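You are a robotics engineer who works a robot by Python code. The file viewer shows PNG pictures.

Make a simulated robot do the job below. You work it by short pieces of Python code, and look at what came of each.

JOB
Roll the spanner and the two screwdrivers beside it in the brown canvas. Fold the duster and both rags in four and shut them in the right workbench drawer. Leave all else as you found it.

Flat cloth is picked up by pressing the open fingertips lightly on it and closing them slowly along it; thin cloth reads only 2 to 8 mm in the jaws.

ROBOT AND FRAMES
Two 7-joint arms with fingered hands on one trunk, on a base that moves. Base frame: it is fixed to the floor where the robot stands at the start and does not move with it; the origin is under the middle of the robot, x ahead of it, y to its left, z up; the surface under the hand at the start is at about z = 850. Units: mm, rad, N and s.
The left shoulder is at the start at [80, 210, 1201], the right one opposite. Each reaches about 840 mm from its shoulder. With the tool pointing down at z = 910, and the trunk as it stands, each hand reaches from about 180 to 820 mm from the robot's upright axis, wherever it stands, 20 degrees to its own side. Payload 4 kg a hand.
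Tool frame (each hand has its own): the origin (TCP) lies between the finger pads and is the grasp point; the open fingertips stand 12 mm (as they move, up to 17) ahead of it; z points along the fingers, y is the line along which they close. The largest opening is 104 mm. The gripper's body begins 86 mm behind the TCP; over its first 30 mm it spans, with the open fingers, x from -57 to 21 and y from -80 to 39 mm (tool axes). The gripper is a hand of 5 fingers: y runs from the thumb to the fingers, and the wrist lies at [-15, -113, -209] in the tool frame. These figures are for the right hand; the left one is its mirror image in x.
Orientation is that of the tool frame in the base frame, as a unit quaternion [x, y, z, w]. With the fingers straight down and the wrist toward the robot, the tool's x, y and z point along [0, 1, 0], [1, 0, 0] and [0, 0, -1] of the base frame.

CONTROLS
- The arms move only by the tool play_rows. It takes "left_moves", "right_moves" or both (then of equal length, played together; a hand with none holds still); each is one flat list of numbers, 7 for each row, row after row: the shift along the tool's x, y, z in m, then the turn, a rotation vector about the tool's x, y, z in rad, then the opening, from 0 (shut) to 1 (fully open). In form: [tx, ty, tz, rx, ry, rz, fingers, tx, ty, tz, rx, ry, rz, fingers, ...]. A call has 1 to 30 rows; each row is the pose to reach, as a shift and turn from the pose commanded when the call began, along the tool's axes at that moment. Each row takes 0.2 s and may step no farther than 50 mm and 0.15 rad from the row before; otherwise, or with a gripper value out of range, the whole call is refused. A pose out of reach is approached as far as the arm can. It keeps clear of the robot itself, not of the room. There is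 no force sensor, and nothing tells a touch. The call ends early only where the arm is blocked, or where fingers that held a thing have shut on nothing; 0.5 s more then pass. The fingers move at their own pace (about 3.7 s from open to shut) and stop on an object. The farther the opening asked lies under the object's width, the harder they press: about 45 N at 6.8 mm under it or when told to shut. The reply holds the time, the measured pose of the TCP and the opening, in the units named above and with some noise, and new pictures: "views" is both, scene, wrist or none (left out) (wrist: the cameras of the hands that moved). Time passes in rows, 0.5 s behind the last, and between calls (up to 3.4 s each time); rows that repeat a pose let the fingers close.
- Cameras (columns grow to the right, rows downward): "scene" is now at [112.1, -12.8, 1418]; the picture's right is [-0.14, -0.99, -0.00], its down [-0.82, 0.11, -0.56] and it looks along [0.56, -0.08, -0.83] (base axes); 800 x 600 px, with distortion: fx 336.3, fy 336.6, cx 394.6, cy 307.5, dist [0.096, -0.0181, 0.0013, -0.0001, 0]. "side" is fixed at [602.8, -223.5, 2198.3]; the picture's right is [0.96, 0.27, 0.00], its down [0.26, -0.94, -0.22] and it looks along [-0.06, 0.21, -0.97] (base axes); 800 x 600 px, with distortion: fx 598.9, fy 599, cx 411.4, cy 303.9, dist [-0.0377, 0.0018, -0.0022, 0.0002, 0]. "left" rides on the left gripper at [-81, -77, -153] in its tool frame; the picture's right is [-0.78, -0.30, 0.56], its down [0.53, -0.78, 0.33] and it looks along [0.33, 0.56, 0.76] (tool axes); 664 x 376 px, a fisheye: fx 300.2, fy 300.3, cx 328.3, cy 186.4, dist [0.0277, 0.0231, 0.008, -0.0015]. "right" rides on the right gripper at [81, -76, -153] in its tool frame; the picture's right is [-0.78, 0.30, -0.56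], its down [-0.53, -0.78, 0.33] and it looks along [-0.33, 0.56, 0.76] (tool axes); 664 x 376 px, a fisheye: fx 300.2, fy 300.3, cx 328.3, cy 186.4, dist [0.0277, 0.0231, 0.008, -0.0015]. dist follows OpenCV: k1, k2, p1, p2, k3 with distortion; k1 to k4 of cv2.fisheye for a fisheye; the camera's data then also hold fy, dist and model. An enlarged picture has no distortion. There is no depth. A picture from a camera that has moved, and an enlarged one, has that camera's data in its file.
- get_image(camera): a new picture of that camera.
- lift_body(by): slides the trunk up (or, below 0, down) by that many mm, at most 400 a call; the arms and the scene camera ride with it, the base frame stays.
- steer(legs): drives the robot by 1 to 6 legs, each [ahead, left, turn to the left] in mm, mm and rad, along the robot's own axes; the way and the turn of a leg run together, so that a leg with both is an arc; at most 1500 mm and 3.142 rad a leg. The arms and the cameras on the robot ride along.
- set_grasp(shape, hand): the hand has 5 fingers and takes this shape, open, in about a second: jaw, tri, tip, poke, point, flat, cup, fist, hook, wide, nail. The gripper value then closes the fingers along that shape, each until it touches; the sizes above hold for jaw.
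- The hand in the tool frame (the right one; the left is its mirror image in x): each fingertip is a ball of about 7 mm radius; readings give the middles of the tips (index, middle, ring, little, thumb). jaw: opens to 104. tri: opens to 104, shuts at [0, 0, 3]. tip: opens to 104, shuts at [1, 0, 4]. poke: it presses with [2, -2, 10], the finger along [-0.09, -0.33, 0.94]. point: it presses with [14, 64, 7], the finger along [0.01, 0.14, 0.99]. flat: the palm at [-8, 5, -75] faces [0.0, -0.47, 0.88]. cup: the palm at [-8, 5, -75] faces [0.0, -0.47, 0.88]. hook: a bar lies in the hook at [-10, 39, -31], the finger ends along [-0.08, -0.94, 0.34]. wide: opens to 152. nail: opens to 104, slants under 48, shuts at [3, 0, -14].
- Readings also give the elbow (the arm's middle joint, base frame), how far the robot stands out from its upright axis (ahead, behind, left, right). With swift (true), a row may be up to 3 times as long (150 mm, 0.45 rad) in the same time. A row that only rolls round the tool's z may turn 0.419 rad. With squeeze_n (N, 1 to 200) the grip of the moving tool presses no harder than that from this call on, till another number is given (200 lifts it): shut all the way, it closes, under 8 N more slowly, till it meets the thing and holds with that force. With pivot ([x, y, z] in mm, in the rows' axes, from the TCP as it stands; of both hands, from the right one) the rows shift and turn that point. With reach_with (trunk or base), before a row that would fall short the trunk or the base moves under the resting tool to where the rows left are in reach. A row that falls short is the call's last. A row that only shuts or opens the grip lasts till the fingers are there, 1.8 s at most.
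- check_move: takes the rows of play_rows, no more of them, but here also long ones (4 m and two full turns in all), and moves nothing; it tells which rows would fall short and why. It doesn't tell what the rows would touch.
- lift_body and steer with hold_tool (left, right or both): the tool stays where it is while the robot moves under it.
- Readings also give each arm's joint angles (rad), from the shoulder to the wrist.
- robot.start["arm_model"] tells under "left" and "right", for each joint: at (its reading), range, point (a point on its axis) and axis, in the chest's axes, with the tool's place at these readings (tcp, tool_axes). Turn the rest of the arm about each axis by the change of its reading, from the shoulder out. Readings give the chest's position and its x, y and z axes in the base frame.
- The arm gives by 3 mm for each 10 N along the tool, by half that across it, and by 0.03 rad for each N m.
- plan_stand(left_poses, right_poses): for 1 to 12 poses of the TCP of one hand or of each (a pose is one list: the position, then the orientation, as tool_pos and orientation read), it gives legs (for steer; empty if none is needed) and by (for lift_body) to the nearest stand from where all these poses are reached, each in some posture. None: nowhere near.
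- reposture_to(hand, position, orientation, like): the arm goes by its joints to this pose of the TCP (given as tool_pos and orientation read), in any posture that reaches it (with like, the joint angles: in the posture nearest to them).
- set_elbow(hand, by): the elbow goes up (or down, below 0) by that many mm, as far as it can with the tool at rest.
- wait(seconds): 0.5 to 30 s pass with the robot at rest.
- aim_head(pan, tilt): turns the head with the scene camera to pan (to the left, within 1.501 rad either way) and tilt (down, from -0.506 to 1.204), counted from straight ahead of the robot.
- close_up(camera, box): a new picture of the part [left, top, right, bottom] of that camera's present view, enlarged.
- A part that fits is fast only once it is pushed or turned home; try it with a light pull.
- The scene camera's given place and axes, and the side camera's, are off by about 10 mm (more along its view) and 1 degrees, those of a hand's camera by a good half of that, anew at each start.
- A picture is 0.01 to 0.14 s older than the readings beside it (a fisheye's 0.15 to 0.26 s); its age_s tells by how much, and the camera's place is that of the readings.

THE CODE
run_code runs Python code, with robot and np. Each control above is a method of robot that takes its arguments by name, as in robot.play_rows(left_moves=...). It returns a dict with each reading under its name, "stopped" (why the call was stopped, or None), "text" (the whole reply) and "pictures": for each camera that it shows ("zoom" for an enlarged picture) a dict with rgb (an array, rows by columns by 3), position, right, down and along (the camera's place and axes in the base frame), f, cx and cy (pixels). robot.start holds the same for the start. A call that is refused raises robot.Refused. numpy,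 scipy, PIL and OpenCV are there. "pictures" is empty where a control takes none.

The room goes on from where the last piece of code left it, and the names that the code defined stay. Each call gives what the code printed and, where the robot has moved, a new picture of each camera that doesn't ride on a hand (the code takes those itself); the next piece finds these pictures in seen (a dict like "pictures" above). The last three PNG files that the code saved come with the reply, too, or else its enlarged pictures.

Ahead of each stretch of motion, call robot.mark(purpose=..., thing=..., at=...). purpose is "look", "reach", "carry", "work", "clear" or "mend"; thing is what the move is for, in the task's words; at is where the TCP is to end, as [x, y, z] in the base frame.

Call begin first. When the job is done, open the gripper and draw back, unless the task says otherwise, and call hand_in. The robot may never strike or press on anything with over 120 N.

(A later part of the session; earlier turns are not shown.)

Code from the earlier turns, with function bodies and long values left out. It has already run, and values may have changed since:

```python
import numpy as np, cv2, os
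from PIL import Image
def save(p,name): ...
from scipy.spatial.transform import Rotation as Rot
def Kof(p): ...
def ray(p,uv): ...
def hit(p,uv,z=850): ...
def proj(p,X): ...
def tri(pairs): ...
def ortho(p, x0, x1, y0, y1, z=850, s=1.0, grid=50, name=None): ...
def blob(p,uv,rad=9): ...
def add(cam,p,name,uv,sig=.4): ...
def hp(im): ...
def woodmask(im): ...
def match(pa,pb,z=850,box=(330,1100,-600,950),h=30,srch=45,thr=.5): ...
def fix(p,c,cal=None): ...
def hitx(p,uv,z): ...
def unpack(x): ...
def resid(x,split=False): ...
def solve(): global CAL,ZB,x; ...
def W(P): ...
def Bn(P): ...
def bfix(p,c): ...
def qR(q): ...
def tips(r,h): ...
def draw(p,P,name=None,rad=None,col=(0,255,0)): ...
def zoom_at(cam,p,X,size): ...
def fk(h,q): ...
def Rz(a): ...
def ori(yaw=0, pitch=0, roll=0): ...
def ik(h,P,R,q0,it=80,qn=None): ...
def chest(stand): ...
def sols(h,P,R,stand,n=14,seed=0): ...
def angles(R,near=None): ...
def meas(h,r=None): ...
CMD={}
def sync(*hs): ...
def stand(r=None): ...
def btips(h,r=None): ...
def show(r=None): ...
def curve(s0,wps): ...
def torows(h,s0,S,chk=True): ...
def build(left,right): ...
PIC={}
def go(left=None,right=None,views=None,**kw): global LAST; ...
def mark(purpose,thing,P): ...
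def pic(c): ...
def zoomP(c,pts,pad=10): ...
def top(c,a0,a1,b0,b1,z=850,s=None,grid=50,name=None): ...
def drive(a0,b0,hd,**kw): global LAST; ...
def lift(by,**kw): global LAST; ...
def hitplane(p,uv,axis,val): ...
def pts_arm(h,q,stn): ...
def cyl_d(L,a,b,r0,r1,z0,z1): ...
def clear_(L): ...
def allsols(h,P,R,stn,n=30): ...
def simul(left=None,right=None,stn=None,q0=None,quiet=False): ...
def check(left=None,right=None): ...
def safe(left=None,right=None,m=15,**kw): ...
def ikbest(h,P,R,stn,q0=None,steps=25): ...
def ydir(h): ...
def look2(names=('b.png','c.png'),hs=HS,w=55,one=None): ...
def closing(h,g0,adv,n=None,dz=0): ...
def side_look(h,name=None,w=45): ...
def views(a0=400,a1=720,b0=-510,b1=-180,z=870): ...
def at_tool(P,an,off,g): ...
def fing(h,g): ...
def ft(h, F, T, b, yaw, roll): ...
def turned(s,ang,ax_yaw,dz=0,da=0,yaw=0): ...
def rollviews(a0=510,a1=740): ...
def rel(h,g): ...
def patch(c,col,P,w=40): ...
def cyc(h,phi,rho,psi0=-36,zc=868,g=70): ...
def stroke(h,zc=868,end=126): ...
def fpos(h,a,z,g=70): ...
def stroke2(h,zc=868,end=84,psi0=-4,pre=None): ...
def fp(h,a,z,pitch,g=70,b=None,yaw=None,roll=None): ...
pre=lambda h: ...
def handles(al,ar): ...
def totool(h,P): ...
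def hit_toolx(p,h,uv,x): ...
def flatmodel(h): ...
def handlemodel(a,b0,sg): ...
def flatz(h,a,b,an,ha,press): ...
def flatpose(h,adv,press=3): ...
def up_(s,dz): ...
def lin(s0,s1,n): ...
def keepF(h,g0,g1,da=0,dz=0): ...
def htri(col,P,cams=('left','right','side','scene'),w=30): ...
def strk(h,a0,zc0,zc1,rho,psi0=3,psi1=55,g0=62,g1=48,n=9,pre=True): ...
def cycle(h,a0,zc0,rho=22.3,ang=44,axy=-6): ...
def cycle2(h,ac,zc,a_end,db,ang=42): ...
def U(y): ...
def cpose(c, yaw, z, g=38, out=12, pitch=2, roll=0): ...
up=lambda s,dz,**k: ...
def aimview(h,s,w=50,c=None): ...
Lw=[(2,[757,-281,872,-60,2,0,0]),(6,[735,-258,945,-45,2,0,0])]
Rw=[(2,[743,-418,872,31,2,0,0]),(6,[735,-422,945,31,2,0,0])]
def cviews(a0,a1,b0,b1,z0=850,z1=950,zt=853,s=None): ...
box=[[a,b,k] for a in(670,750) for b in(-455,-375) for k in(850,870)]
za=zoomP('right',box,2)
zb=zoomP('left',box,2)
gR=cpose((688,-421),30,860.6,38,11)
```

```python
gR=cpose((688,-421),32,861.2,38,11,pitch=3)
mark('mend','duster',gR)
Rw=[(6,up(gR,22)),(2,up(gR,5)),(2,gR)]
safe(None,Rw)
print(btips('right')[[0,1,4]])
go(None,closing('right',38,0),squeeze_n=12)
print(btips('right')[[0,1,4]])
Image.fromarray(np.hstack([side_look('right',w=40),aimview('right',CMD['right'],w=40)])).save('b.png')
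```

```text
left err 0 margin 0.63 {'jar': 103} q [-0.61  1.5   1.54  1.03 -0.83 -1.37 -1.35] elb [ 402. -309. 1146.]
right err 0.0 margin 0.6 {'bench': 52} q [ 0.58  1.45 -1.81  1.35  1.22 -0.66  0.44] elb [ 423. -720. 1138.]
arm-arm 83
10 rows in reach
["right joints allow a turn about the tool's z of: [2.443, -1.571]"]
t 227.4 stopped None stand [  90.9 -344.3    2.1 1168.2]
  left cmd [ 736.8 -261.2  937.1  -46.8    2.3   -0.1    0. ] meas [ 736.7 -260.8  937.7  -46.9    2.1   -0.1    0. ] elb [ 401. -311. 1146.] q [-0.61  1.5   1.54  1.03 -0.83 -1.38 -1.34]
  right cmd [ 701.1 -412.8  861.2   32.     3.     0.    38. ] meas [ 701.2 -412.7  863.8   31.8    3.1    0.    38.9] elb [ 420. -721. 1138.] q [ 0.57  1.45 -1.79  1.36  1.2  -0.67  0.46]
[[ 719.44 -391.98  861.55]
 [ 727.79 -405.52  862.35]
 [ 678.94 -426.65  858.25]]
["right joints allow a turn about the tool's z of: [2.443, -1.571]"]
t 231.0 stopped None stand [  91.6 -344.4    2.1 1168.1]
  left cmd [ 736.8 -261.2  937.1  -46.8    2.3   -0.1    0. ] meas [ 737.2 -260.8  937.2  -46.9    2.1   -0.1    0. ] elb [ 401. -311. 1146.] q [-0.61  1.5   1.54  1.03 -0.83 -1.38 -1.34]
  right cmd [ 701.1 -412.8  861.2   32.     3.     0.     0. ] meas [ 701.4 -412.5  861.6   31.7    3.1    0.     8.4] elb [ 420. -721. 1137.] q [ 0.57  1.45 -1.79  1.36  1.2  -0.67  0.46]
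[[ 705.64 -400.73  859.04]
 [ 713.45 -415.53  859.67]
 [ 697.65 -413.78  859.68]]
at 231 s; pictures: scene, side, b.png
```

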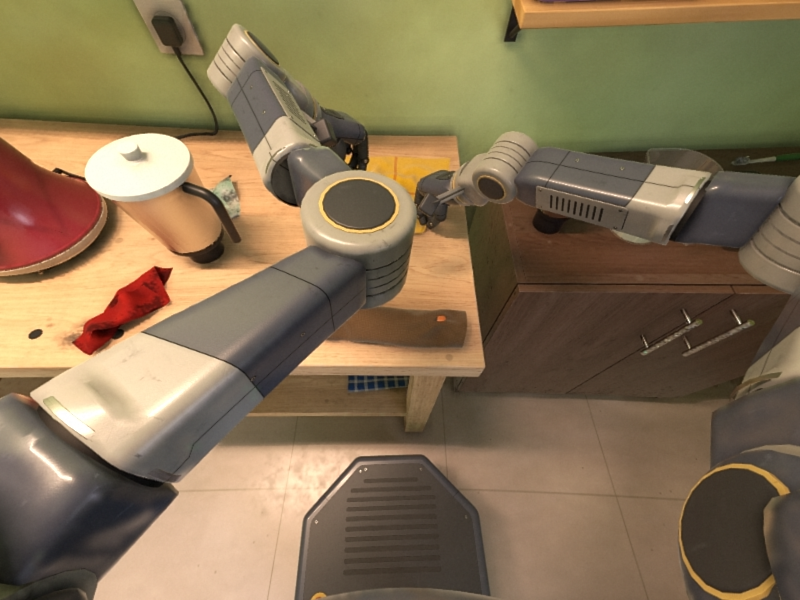

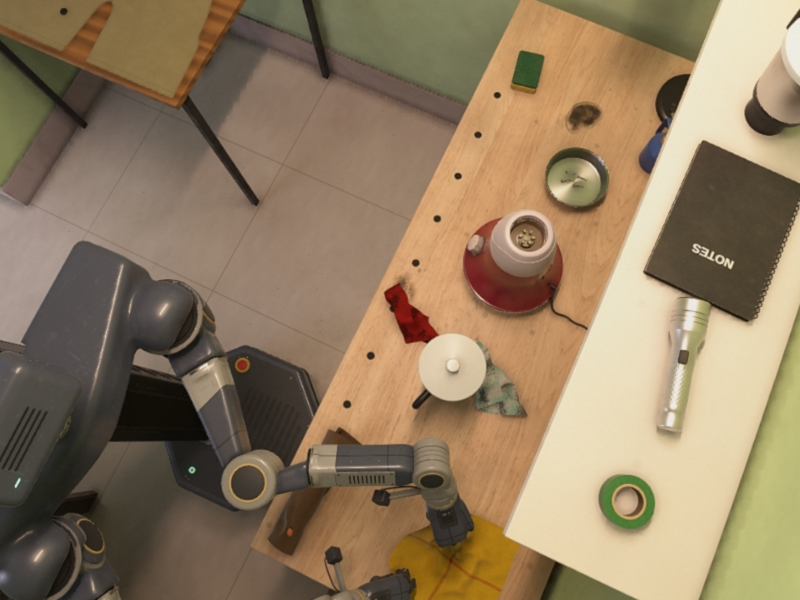

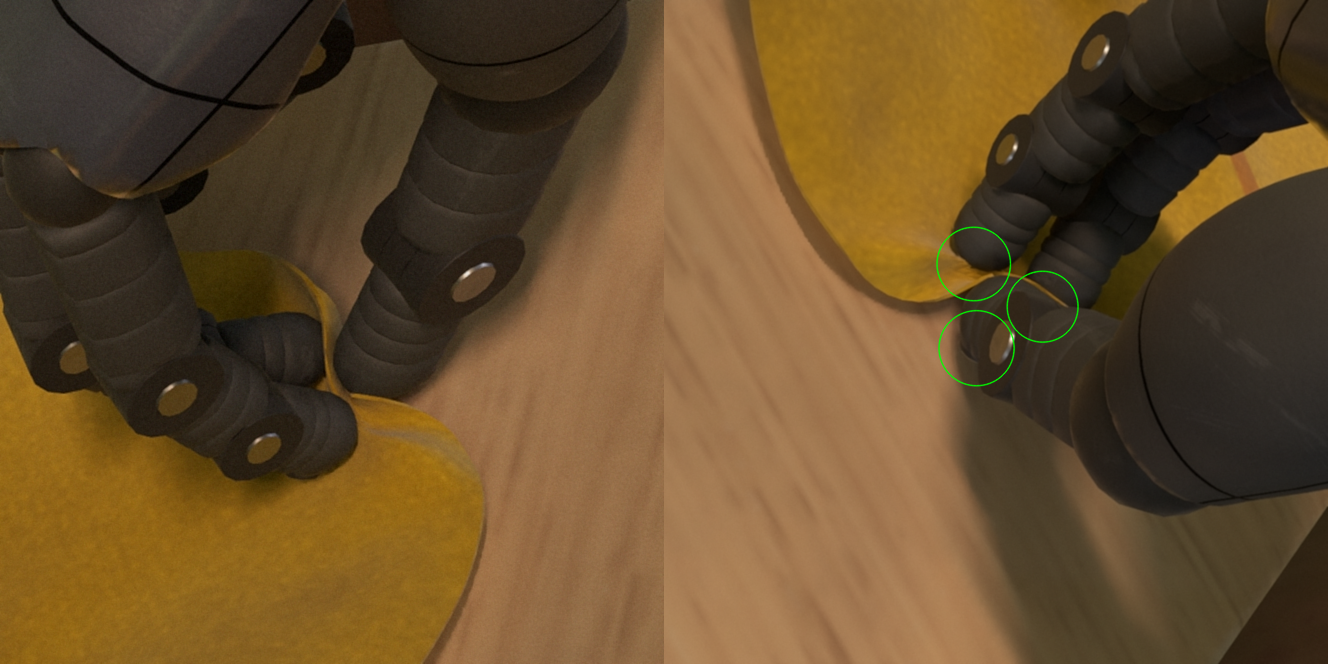

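```python
Lw=[(3,[728,-252,934,-44,2,0,0]),(4,[690,-238,932,-38,2,0,0]),(8,[602,-232,938,-30,2,0,0])]
Rw=[(3,[700,-413,878,32,3,0,0]),(4,[682,-416,915,31,2,0,0]),(8,[602,-418,938,30,2,0,0])]
mark('work','duster',Rw[-1][1])
safe(Lw,Rw,squeeze_n=10)
cviews(560,860,-490,-170)
```

```text
left err 0.0 margin 0.58 {'jar': 69} q [-1.02  1.47  1.59  1.78 -0.81 -1.42 -1.38] elb [ 312. -389. 1139.]
right err 0.0 margin 0.53 {'bench': 56} q [ 0.77  1.63 -1.72  1.83  1.14 -0.87  0.77] elb [ 387. -764. 1191.]
arm-arm 73
15 rows in reach
["left joints allow a turn about the tool's z of: [2.269, -3.491]", "right joints allow a turn about the tool's z of: [2.618, -3.142]"]
t 234.6 stopped None stand [  90.9 -344.6    2.1 1167.6]
  left cmd [ 602. -232.  938.  -30.    2.    0.    0.] meas [ 602.1 -231.9  937.8  -30.2    1.7   -0.1    0. ] elb [ 312. -389. 1139.] q [-1.01  1.48  1.58  1.79 -0.81 -1.44 -1.38]
  right cmd [ 602. -418.  938.   30.    2.    0.    0.] meas [ 601.9 -417.7  937.7   29.8    1.7    0.     5.9] elb [ 386. -762. 1194.] q [ 0.75  1.65 -1.72  1.83  1.14 -0.87  0.79]
at 235 s; pictures: scene, side, a.png, b.png, c.png
```

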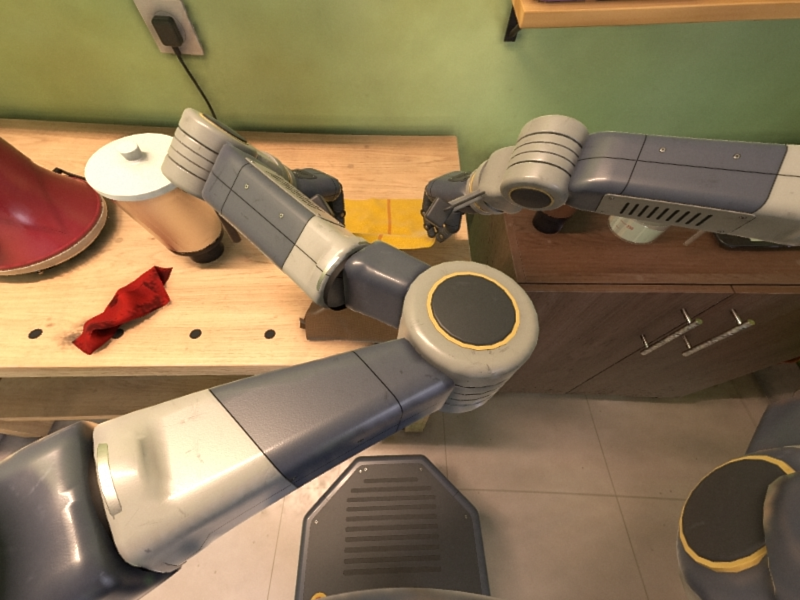

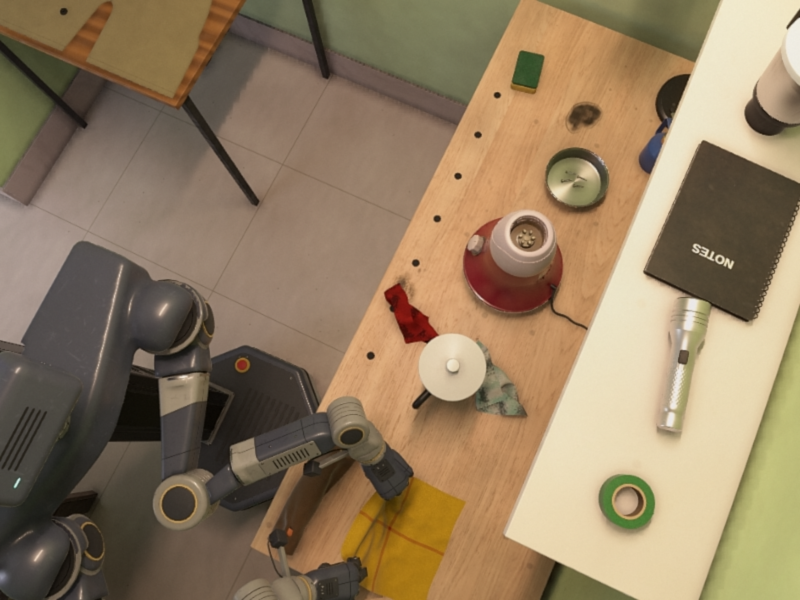

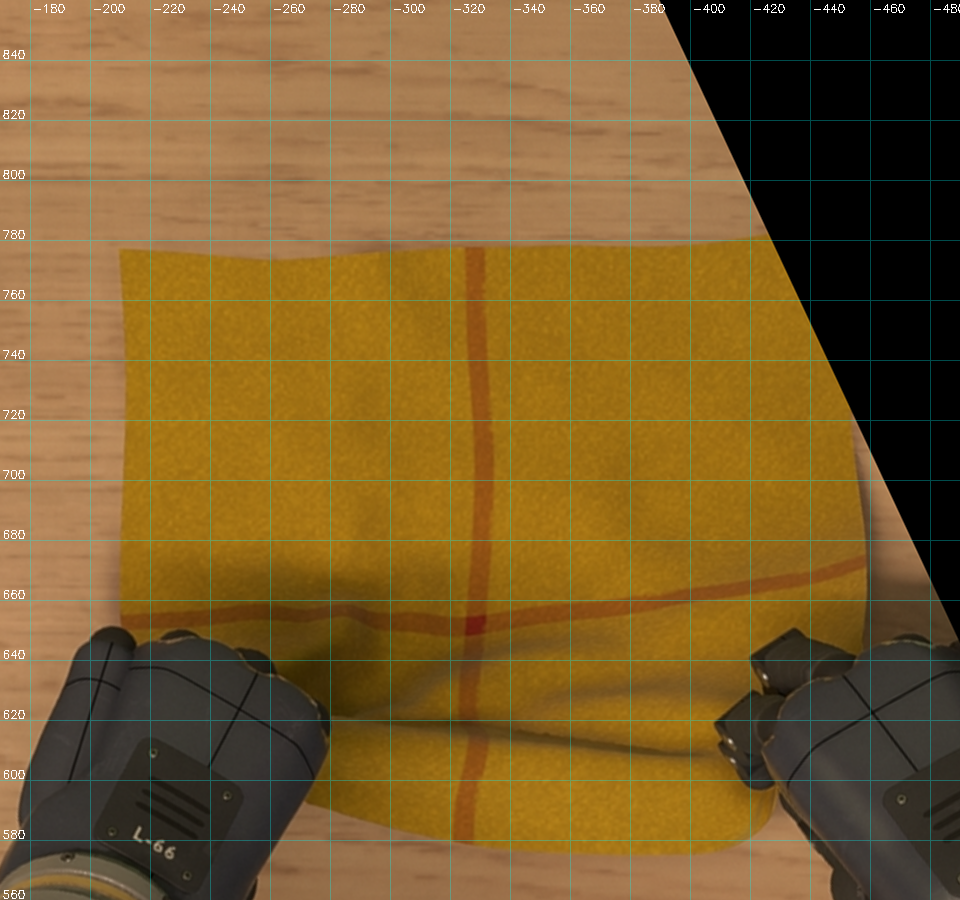

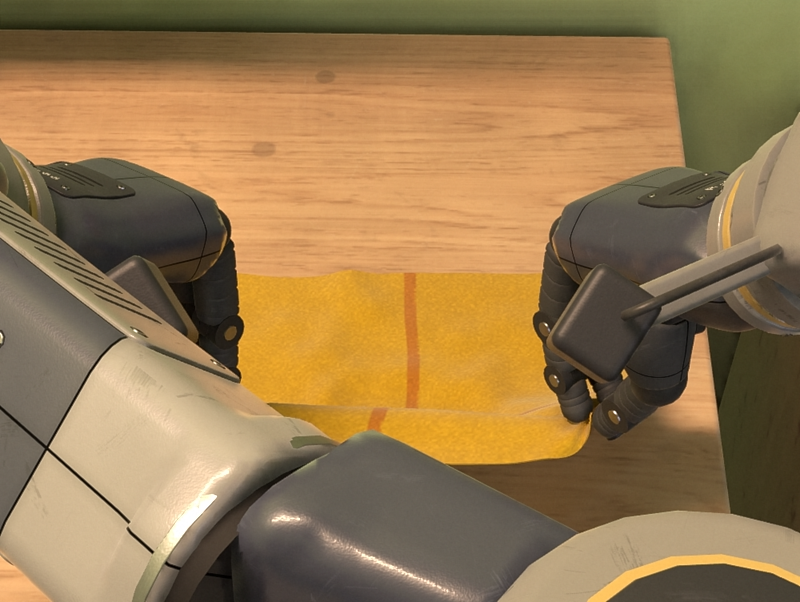

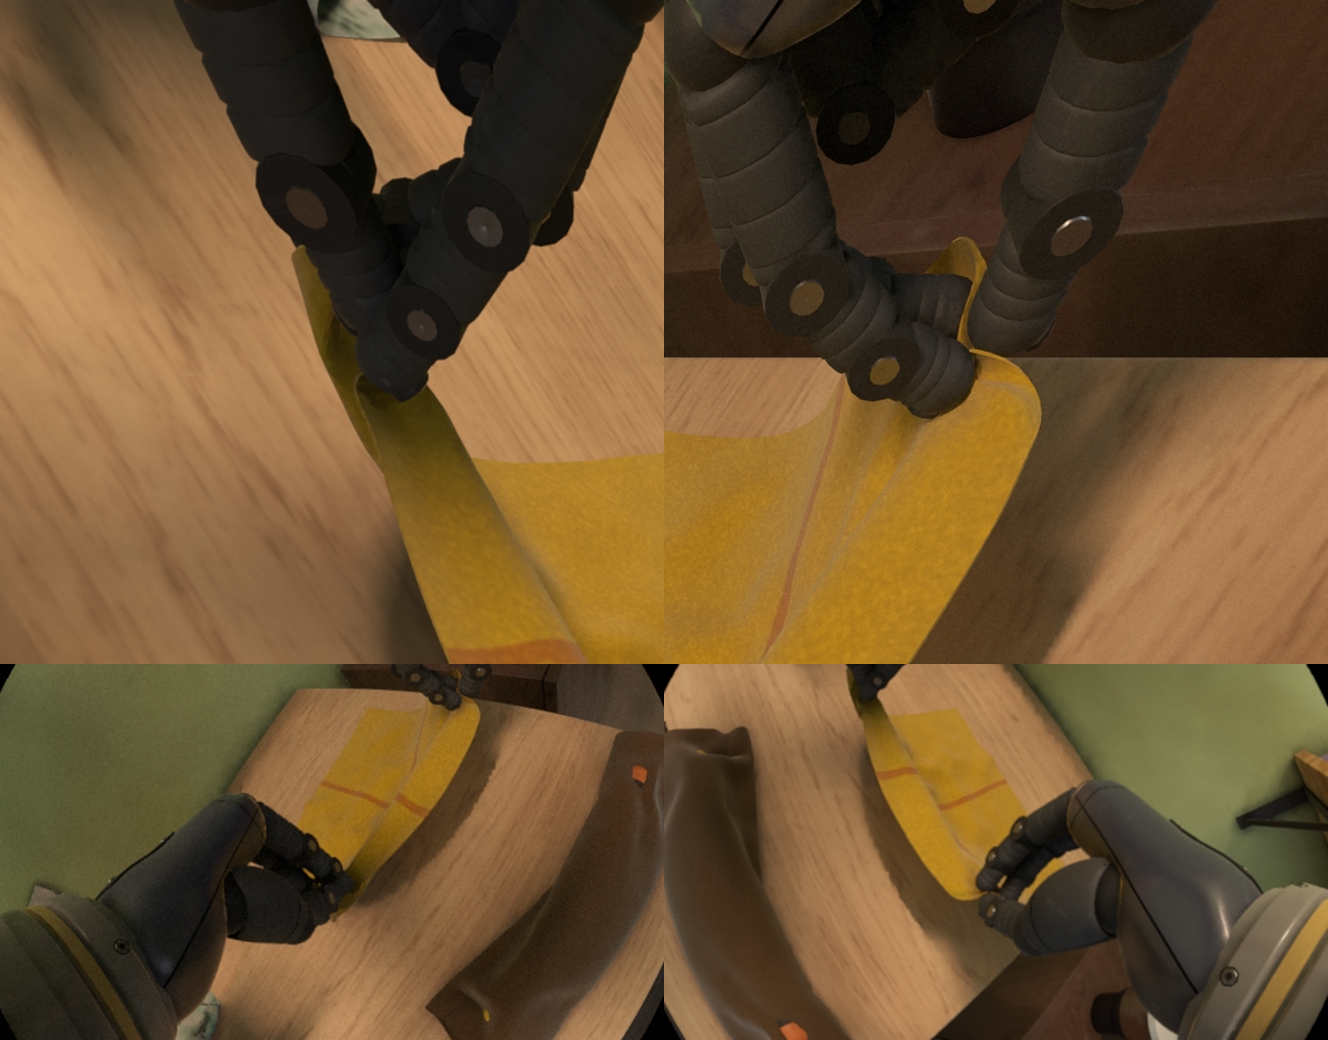

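```python
def rp(base,ang,a,b,z,g=None):
    s=turned(base,ang,0);return [a,b,z]+list(s[3:6])+[base[6] if g is None else g]
bL=CMD['left'].copy();bR=CMD['right'].copy()
def arc(base,b,af,extra=0):
    return [(4,rp(base,0,af-50,b,939)),(3,rp(base,10,af-2,b,941)),(3,rp(base,24,af+45+extra*.5,b,927)),(2,rp(base,34,af+76+extra,b,903)),(3,rp(base,42,af+94+extra,b,877))]
Lw=arc(bL,-233,590);Rw=arc(bR,-419,590,3)
simul(Lw,Rw);check(Lw,Rw);print(np.round(Lw[-1][1]),np.round(Rw[-1][1]))
```

```text
left err 0.0 margin 0.15 {'jar': 73, 'bench': 28} q [-0.18  1.45  1.59  0.18 -1.25 -1.58 -0.46] elb [ 453. -192. 1131.]
right err 0.0 margin 0.32 {'bench': 28} q [ 0.12  1.45 -1.64  0.36  1.94 -1.47 -0.16] elb [ 472. -594. 1135.]
arm-arm 56
15 rows in reach
[ 684. -233.  877.  -37.  -34.  -24.    0.] [ 687. -419.  877.   37.  -34.   24.    0.]
at 235 s; pictures: scene, side
```

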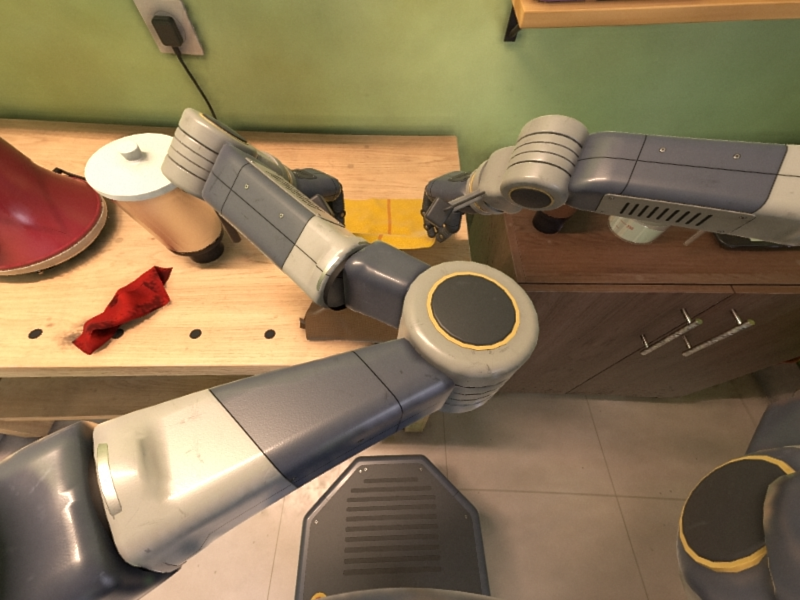

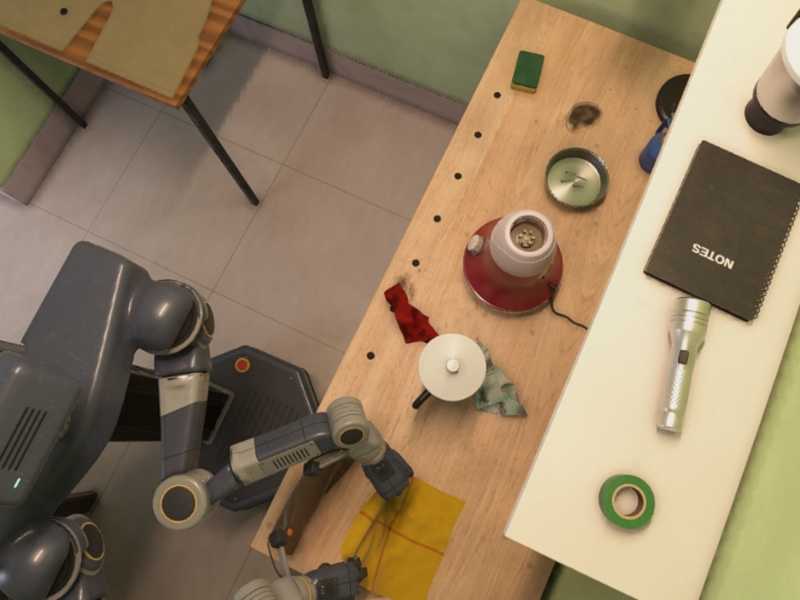

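```python
Lw=arc(bL,-233,568);Rw=arc(bR,-419,568,3);Lw[0]=(5,Lw[0][1]);Rw[0]=(5,Rw[0][1])
mark('work','duster',Rw[-1][1])
safe(Lw,Rw)
cviews(510,780,-490,-170,z1=900)
```

```text
left err 0.0 margin 0.38 {'jar': 72, 'bench': 28} q [-0.34  1.45  1.61  0.49 -1.25 -1.63 -0.61] elb [ 439. -238. 1131.]
right err 0.0 margin 0.42 {'bench': 28} q [ 0.23  1.46 -1.66  0.6   1.93 -1.42 -0.05] elb [ 465. -628. 1137.]
arm-arm 50
16 rows in reach
["left joints allow a turn about the tool's z of: [0.349, -1.222]", "right joints allow a turn about the tool's z of: [1.222, -0.524]"]
t 239.2 stopped None stand [  92.1 -343.9    2.1 1168.6]
  left cmd [ 662.  -233.   877.   -36.9  -33.6  -23.7    0. ] meas [ 662.2 -233.   877.8  -37.   -33.4  -23.4    0. ] elb [ 436. -246. 1130.] q [-0.36  1.44  1.57  0.55 -1.22 -1.64 -0.64]
  right cmd [ 665.  -419.   877.    36.9  -33.6   23.7    0. ] meas [ 665.8 -418.8  876.8   36.6  -33.5   23.4    5.7] elb [ 462. -631. 1133.] q [ 0.24  1.45 -1.61  0.62  1.87 -1.43 -0.03]
at 239 s; pictures: scene, side, a.png, b.png, c.png
```

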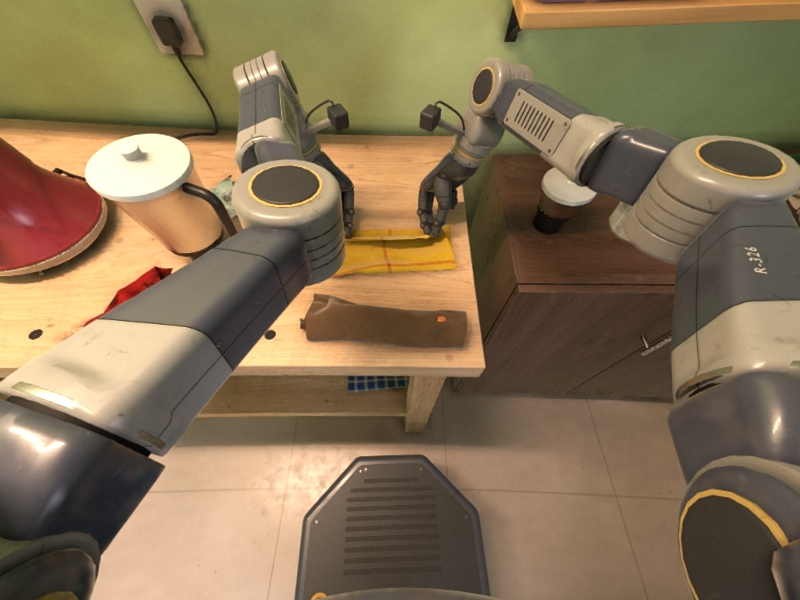

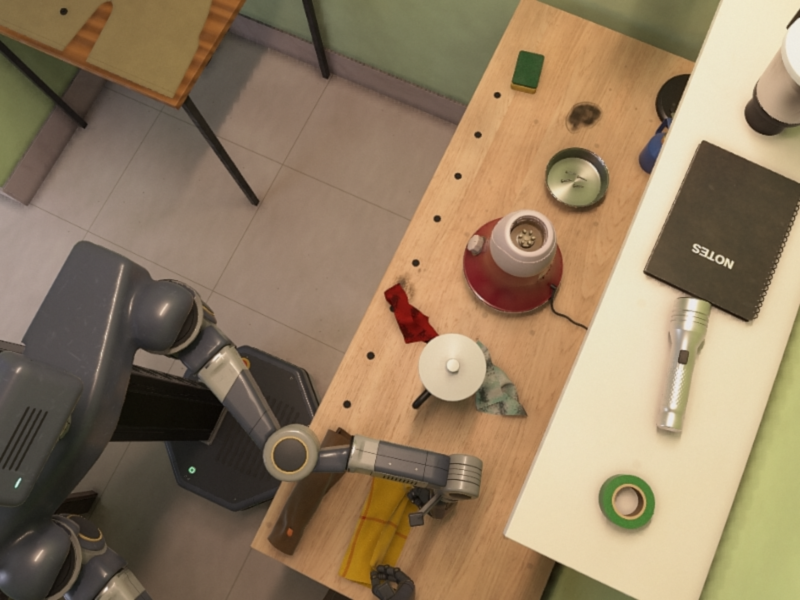

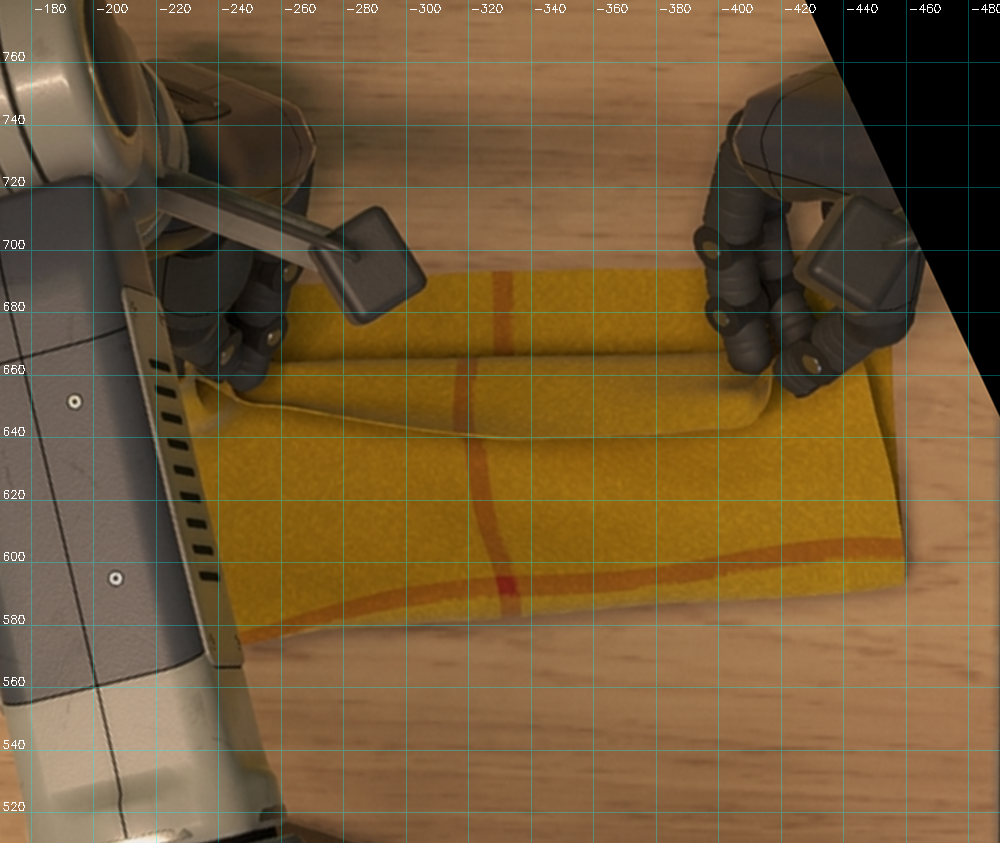

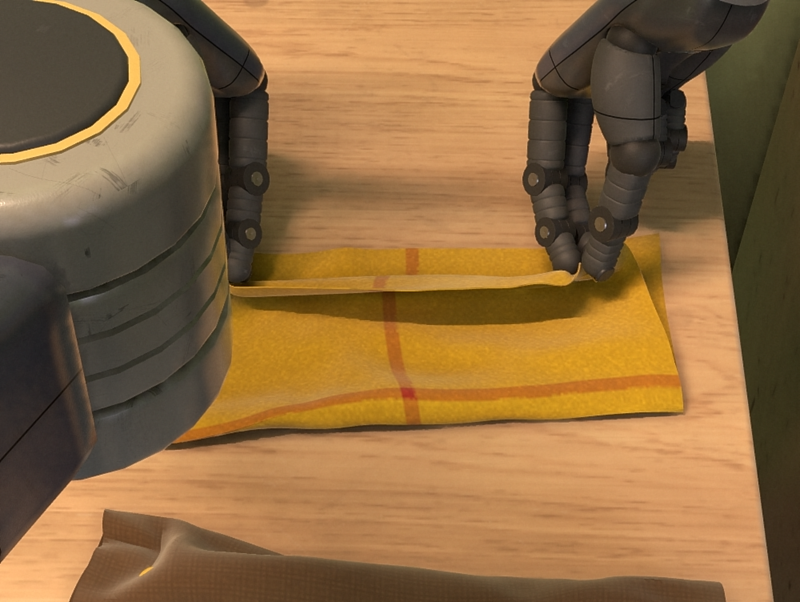

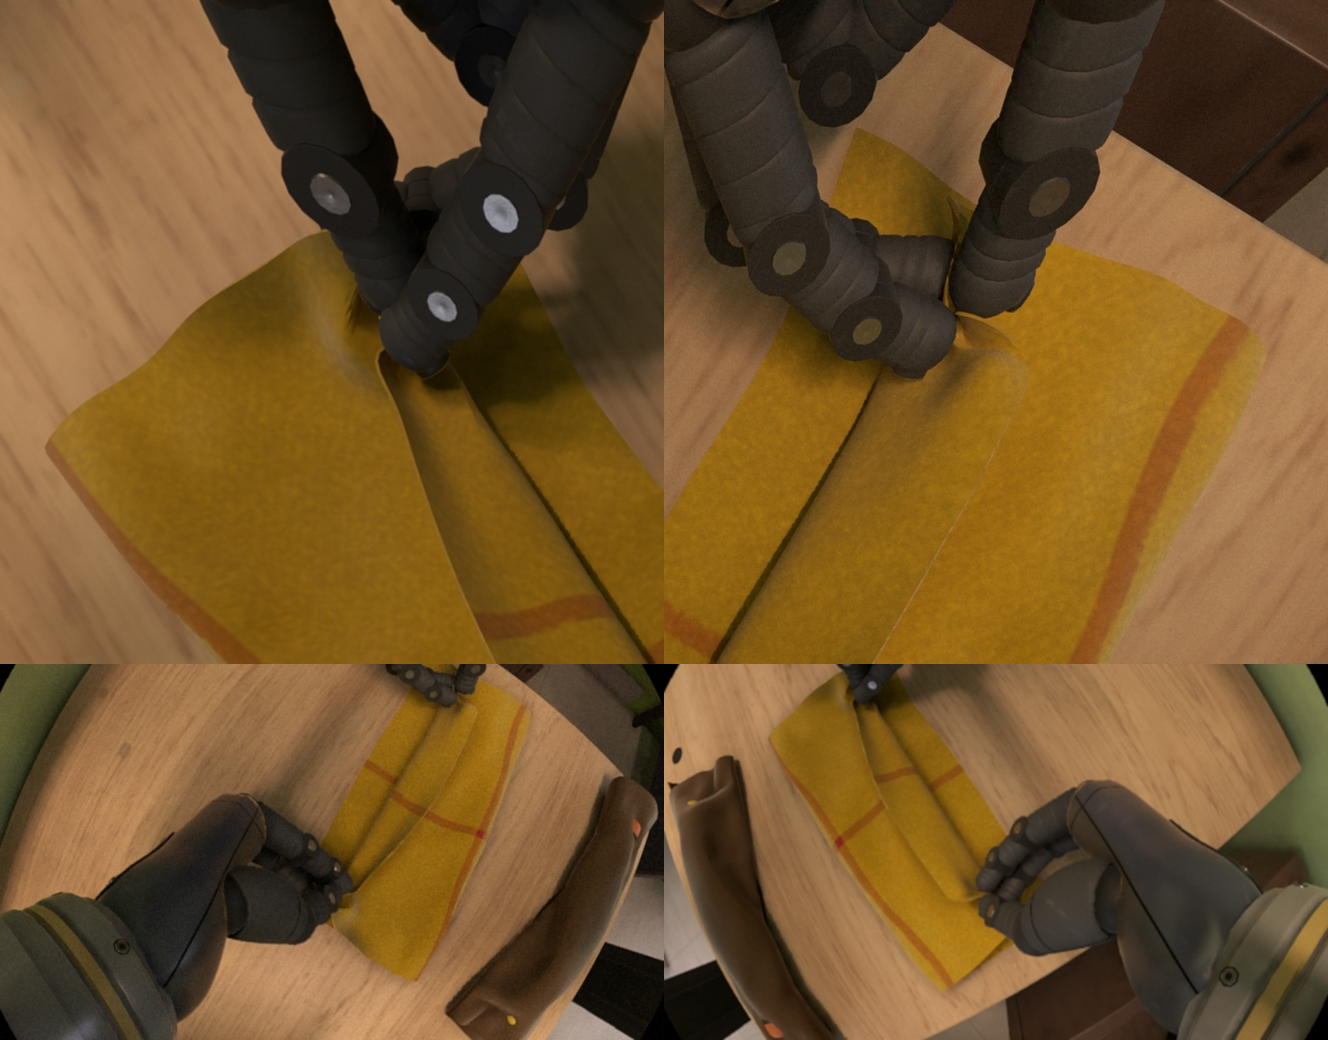

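```python
Lw=[(8,[645,-232,905,12,-52,-16,0])];Rw=[(8,[636,-420,905,-12,-52,16,0])]
print(Rot.from_matrix(ori(*CMD['left'][3:6]).T@ori(*Lw[0][1][3:6])).magnitude())
simul(Lw,Rw);check(Lw,Rw)
for h,w in(('left',Lw),('right',Rw)):
    R=ori(*w[0][1][3:6]);print(R.round(2), ori(*CMD[h][3:6]).round(2))
```

```text
0.827891425871936
left err 0.0 margin 0.26 {'jar': 80, 'bench': 30} q [-0.4   1.47  1.57  0.66 -1.31 -1.75  0.11] elb [ 434. -253. 1138.]
right err 0.0 margin 0.52 {'bench': 30} q [ 0.38  1.5  -1.67  0.84  1.92 -1.49  0.88] elb [ 453. -669. 1152.]
arm-arm 64
8 rows in reach
[[-0.41  0.6  -0.68]
 [ 0.9   0.13 -0.43]
 [-0.17 -0.79 -0.59]] [[ 0.37  0.67 -0.65]
 [ 0.87 -0.5  -0.02]
 [-0.33 -0.55 -0.76]]
[[ 0.41  0.6  -0.68]
 [ 0.9  -0.13  0.43]
 [ 0.17 -0.79 -0.59]] [[-0.37  0.67 -0.65]
 [ 0.87  0.5   0.02]
 [ 0.33 -0.55 -0.76]]
at 239 s; pictures: scene, side
```

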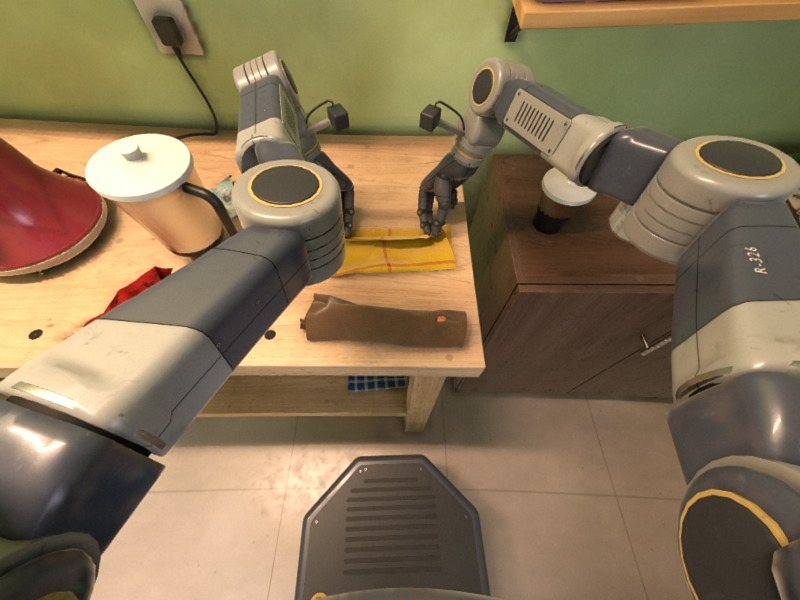

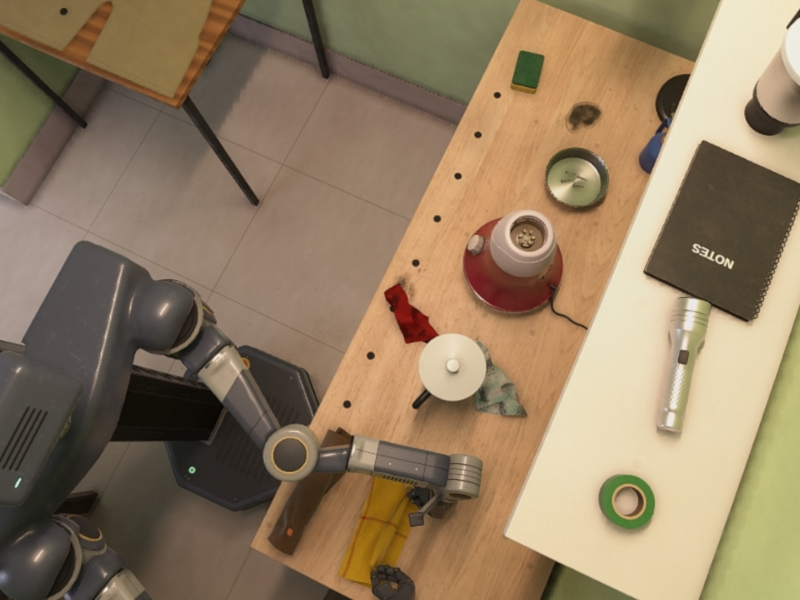

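```python
safe(Lw,Rw)
cviews(510,780,-490,-170,z1=920)
```

```text
left err 0.0 margin 0.26 {'jar': 80, 'bench': 30} q [-0.4   1.47  1.57  0.66 -1.31 -1.75  0.11] elb [ 434. -253. 1138.]
right err 0.0 margin 0.52 {'bench': 30} q [ 0.38  1.5  -1.67  0.84  1.92 -1.49  0.88] elb [ 453. -669. 1152.]
arm-arm 64
8 rows in reach
["left joints allow a turn about the tool's z of: [1.222, -0.698]", "right joints allow a turn about the tool's z of: [0.873, -1.571]"]
t 241.3 stopped None stand [  92.  -344.     2.1 1169.5]
  left cmd [ 645. -232.  905.   12.  -52.  -16.    0.] meas [ 644.5 -231.3  905.5   12.   -52.1  -16.     0. ] elb [ 432. -257. 1140.] q [-0.4   1.47  1.57  0.69 -1.31 -1.76  0.09]
  right cmd [ 636. -420.  905.  -12.  -52.   16.    0.] meas [ 636.5 -420.1  904.5  -12.1  -52.    16.     5.7] elb [ 450. -670. 1156.] q [ 0.37  1.52 -1.7   0.84  1.94 -1.48  0.88]
at 242 s; pictures: scene, side, a.png, b.png, c.png
```

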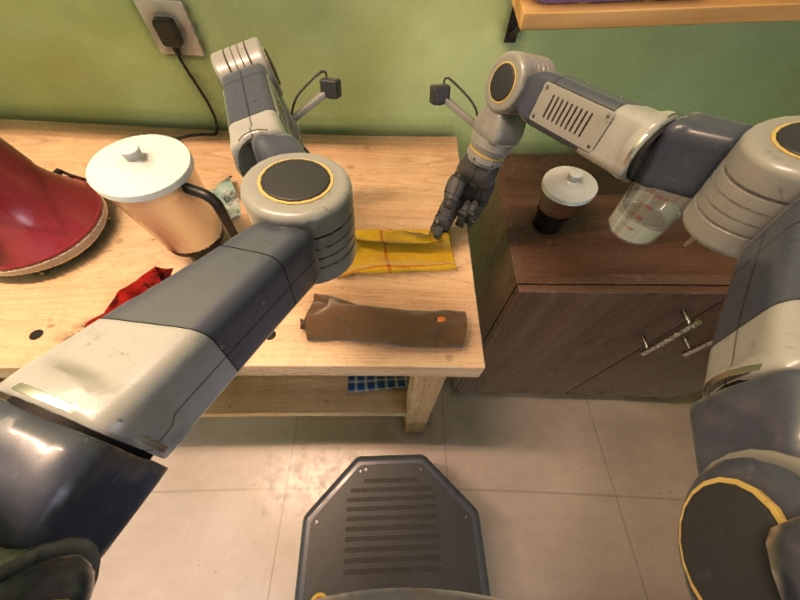

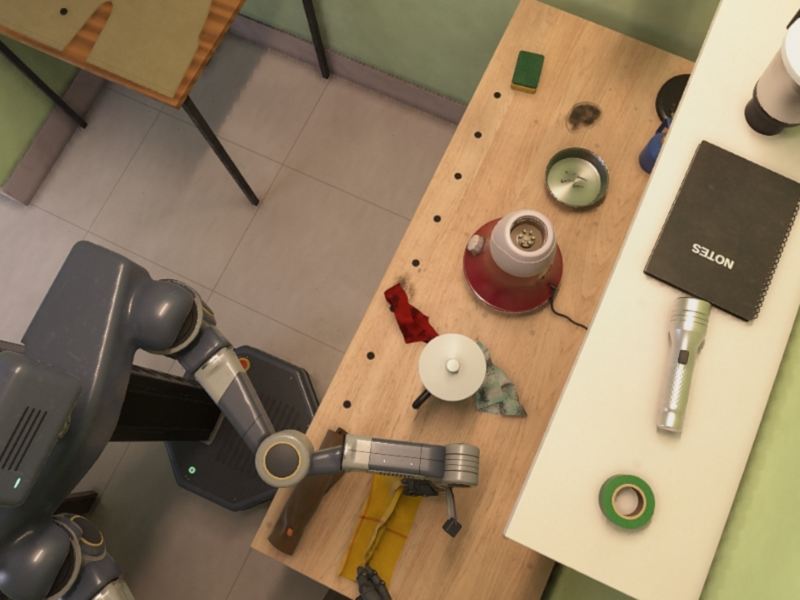

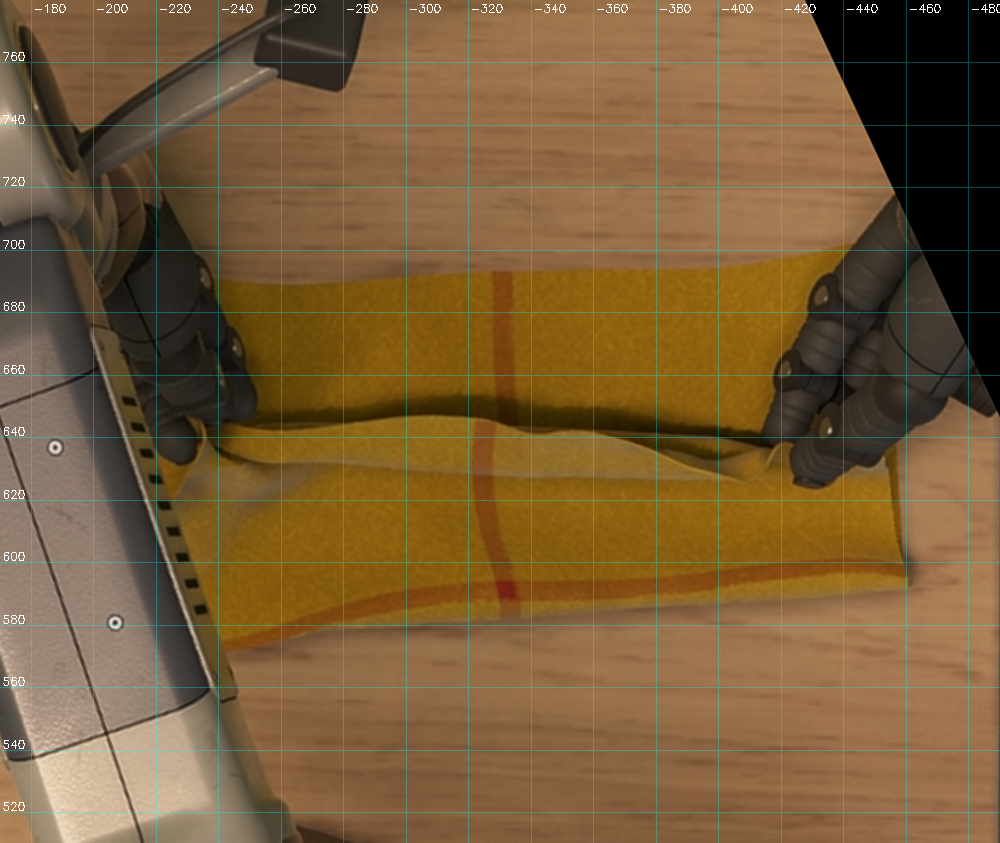

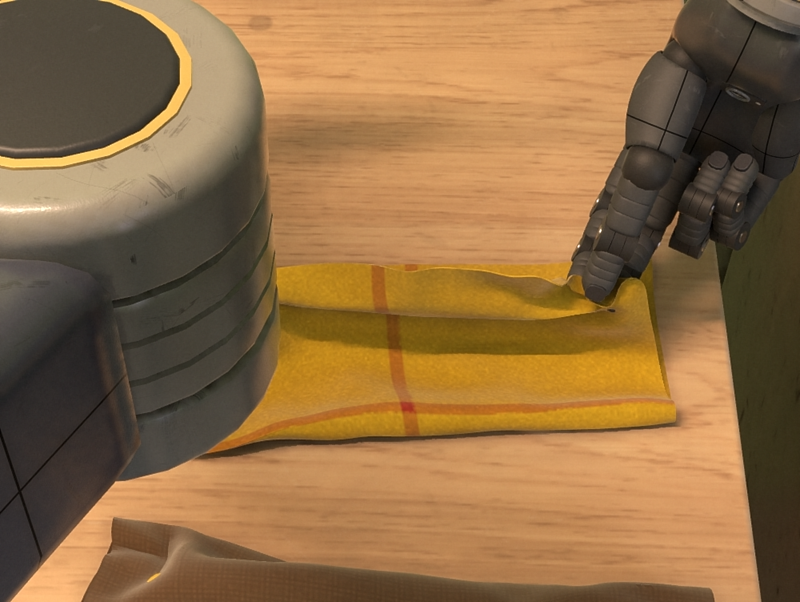

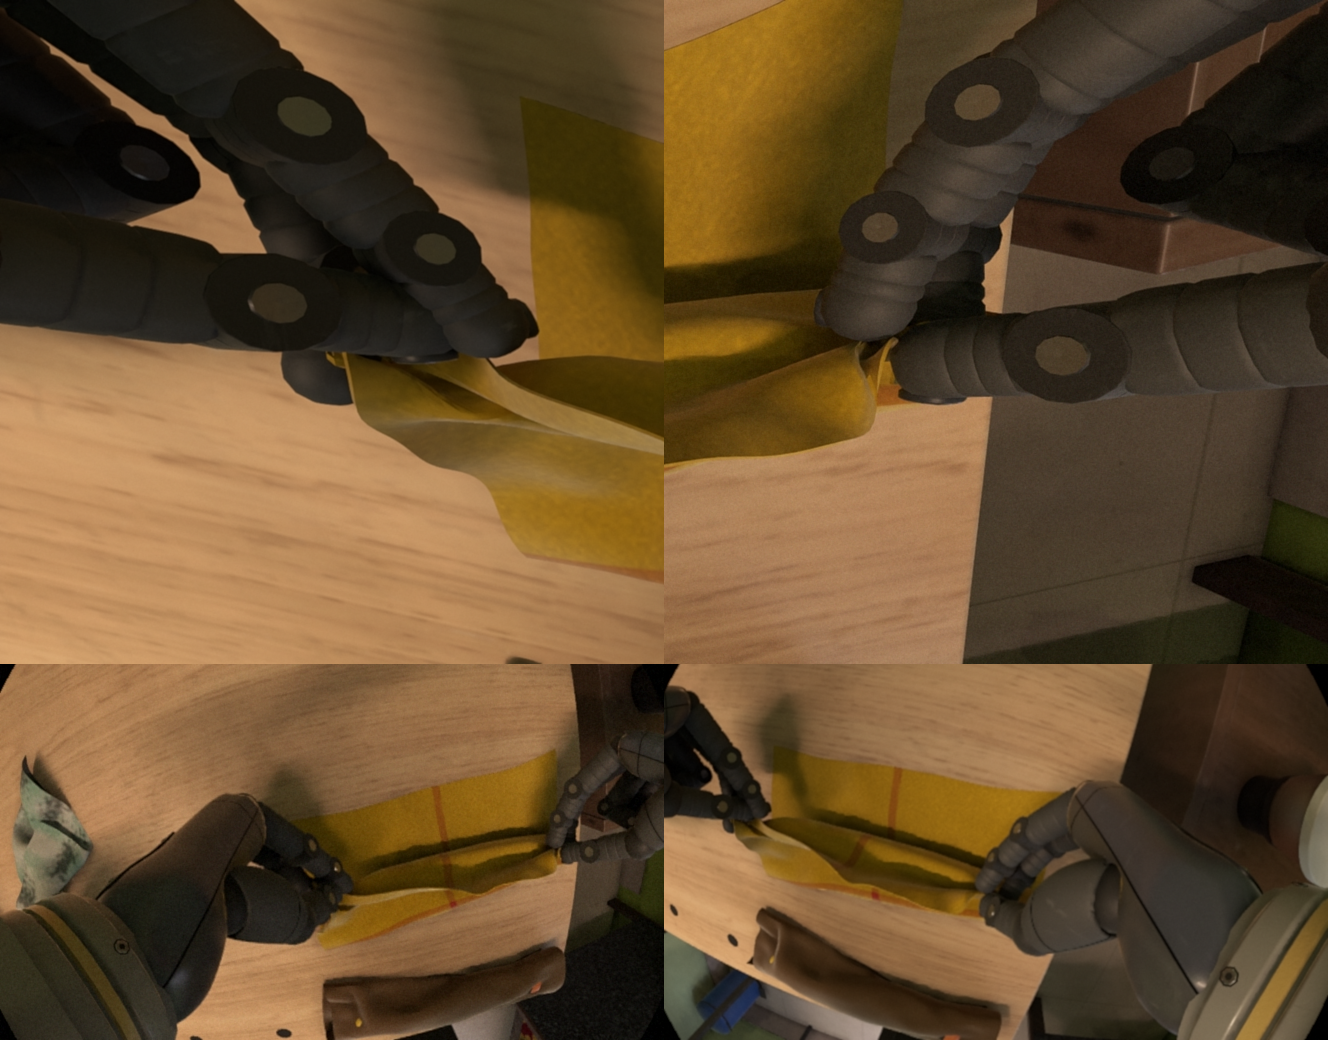

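```python
Lw=[(4,[608,-230,950,12,-48,-16,0]),(4,[548,-230,972,12,-42,-16,0])];Rw=[(4,[606,-424,950,-12,-48,16,0]),(4,[552,-425,972,-12,-42,16,0])]
mark('work','duster',Rw[-1][1])
safe(Lw,Rw)
cviews(490,760,-490,-170,z1=970)
```

```text
left err 0.0 margin 0.17 {'jar': 53, 'bench': 56} q [-0.81  1.55  1.46  1.47 -1.37 -1.84 -0.27] elb [ 362. -354. 1161.]
right err 0.0 margin 0.45 {'bench': 56} q [ 0.68  1.71 -1.64  1.51  1.89 -1.35  1.22] elb [ 402. -744. 1215.]
arm-arm 100
8 rows in reach
["left joints allow a turn about the tool's z of: [1.745, -1.396]", "right joints allow a turn about the tool's z of: [1.396, -2.443]"]
t 244.1 stopped None stand [  91.4 -344.4    2.1 1169. ]
  left cmd [ 548. -230.  972.   12.  -42.  -16.    0.] meas [ 547.5 -229.9  972.9   11.8  -42.1  -15.8    0. ] elb [ 358. -357. 1184.] q [-0.82  1.62  1.53  1.48 -1.45 -1.78 -0.29]
  right cmd [ 552. -425.  972.  -12.  -42.   16.    0.] meas [ 552.  -424.3  971.7  -12.2  -42.1   15.9    5.7] elb [ 400. -743. 1218.] q [ 0.67  1.73 -1.65  1.51  1.9  -1.35  1.23]
at 244 s; pictures: scene, side, a.png, b.png, c.png
```

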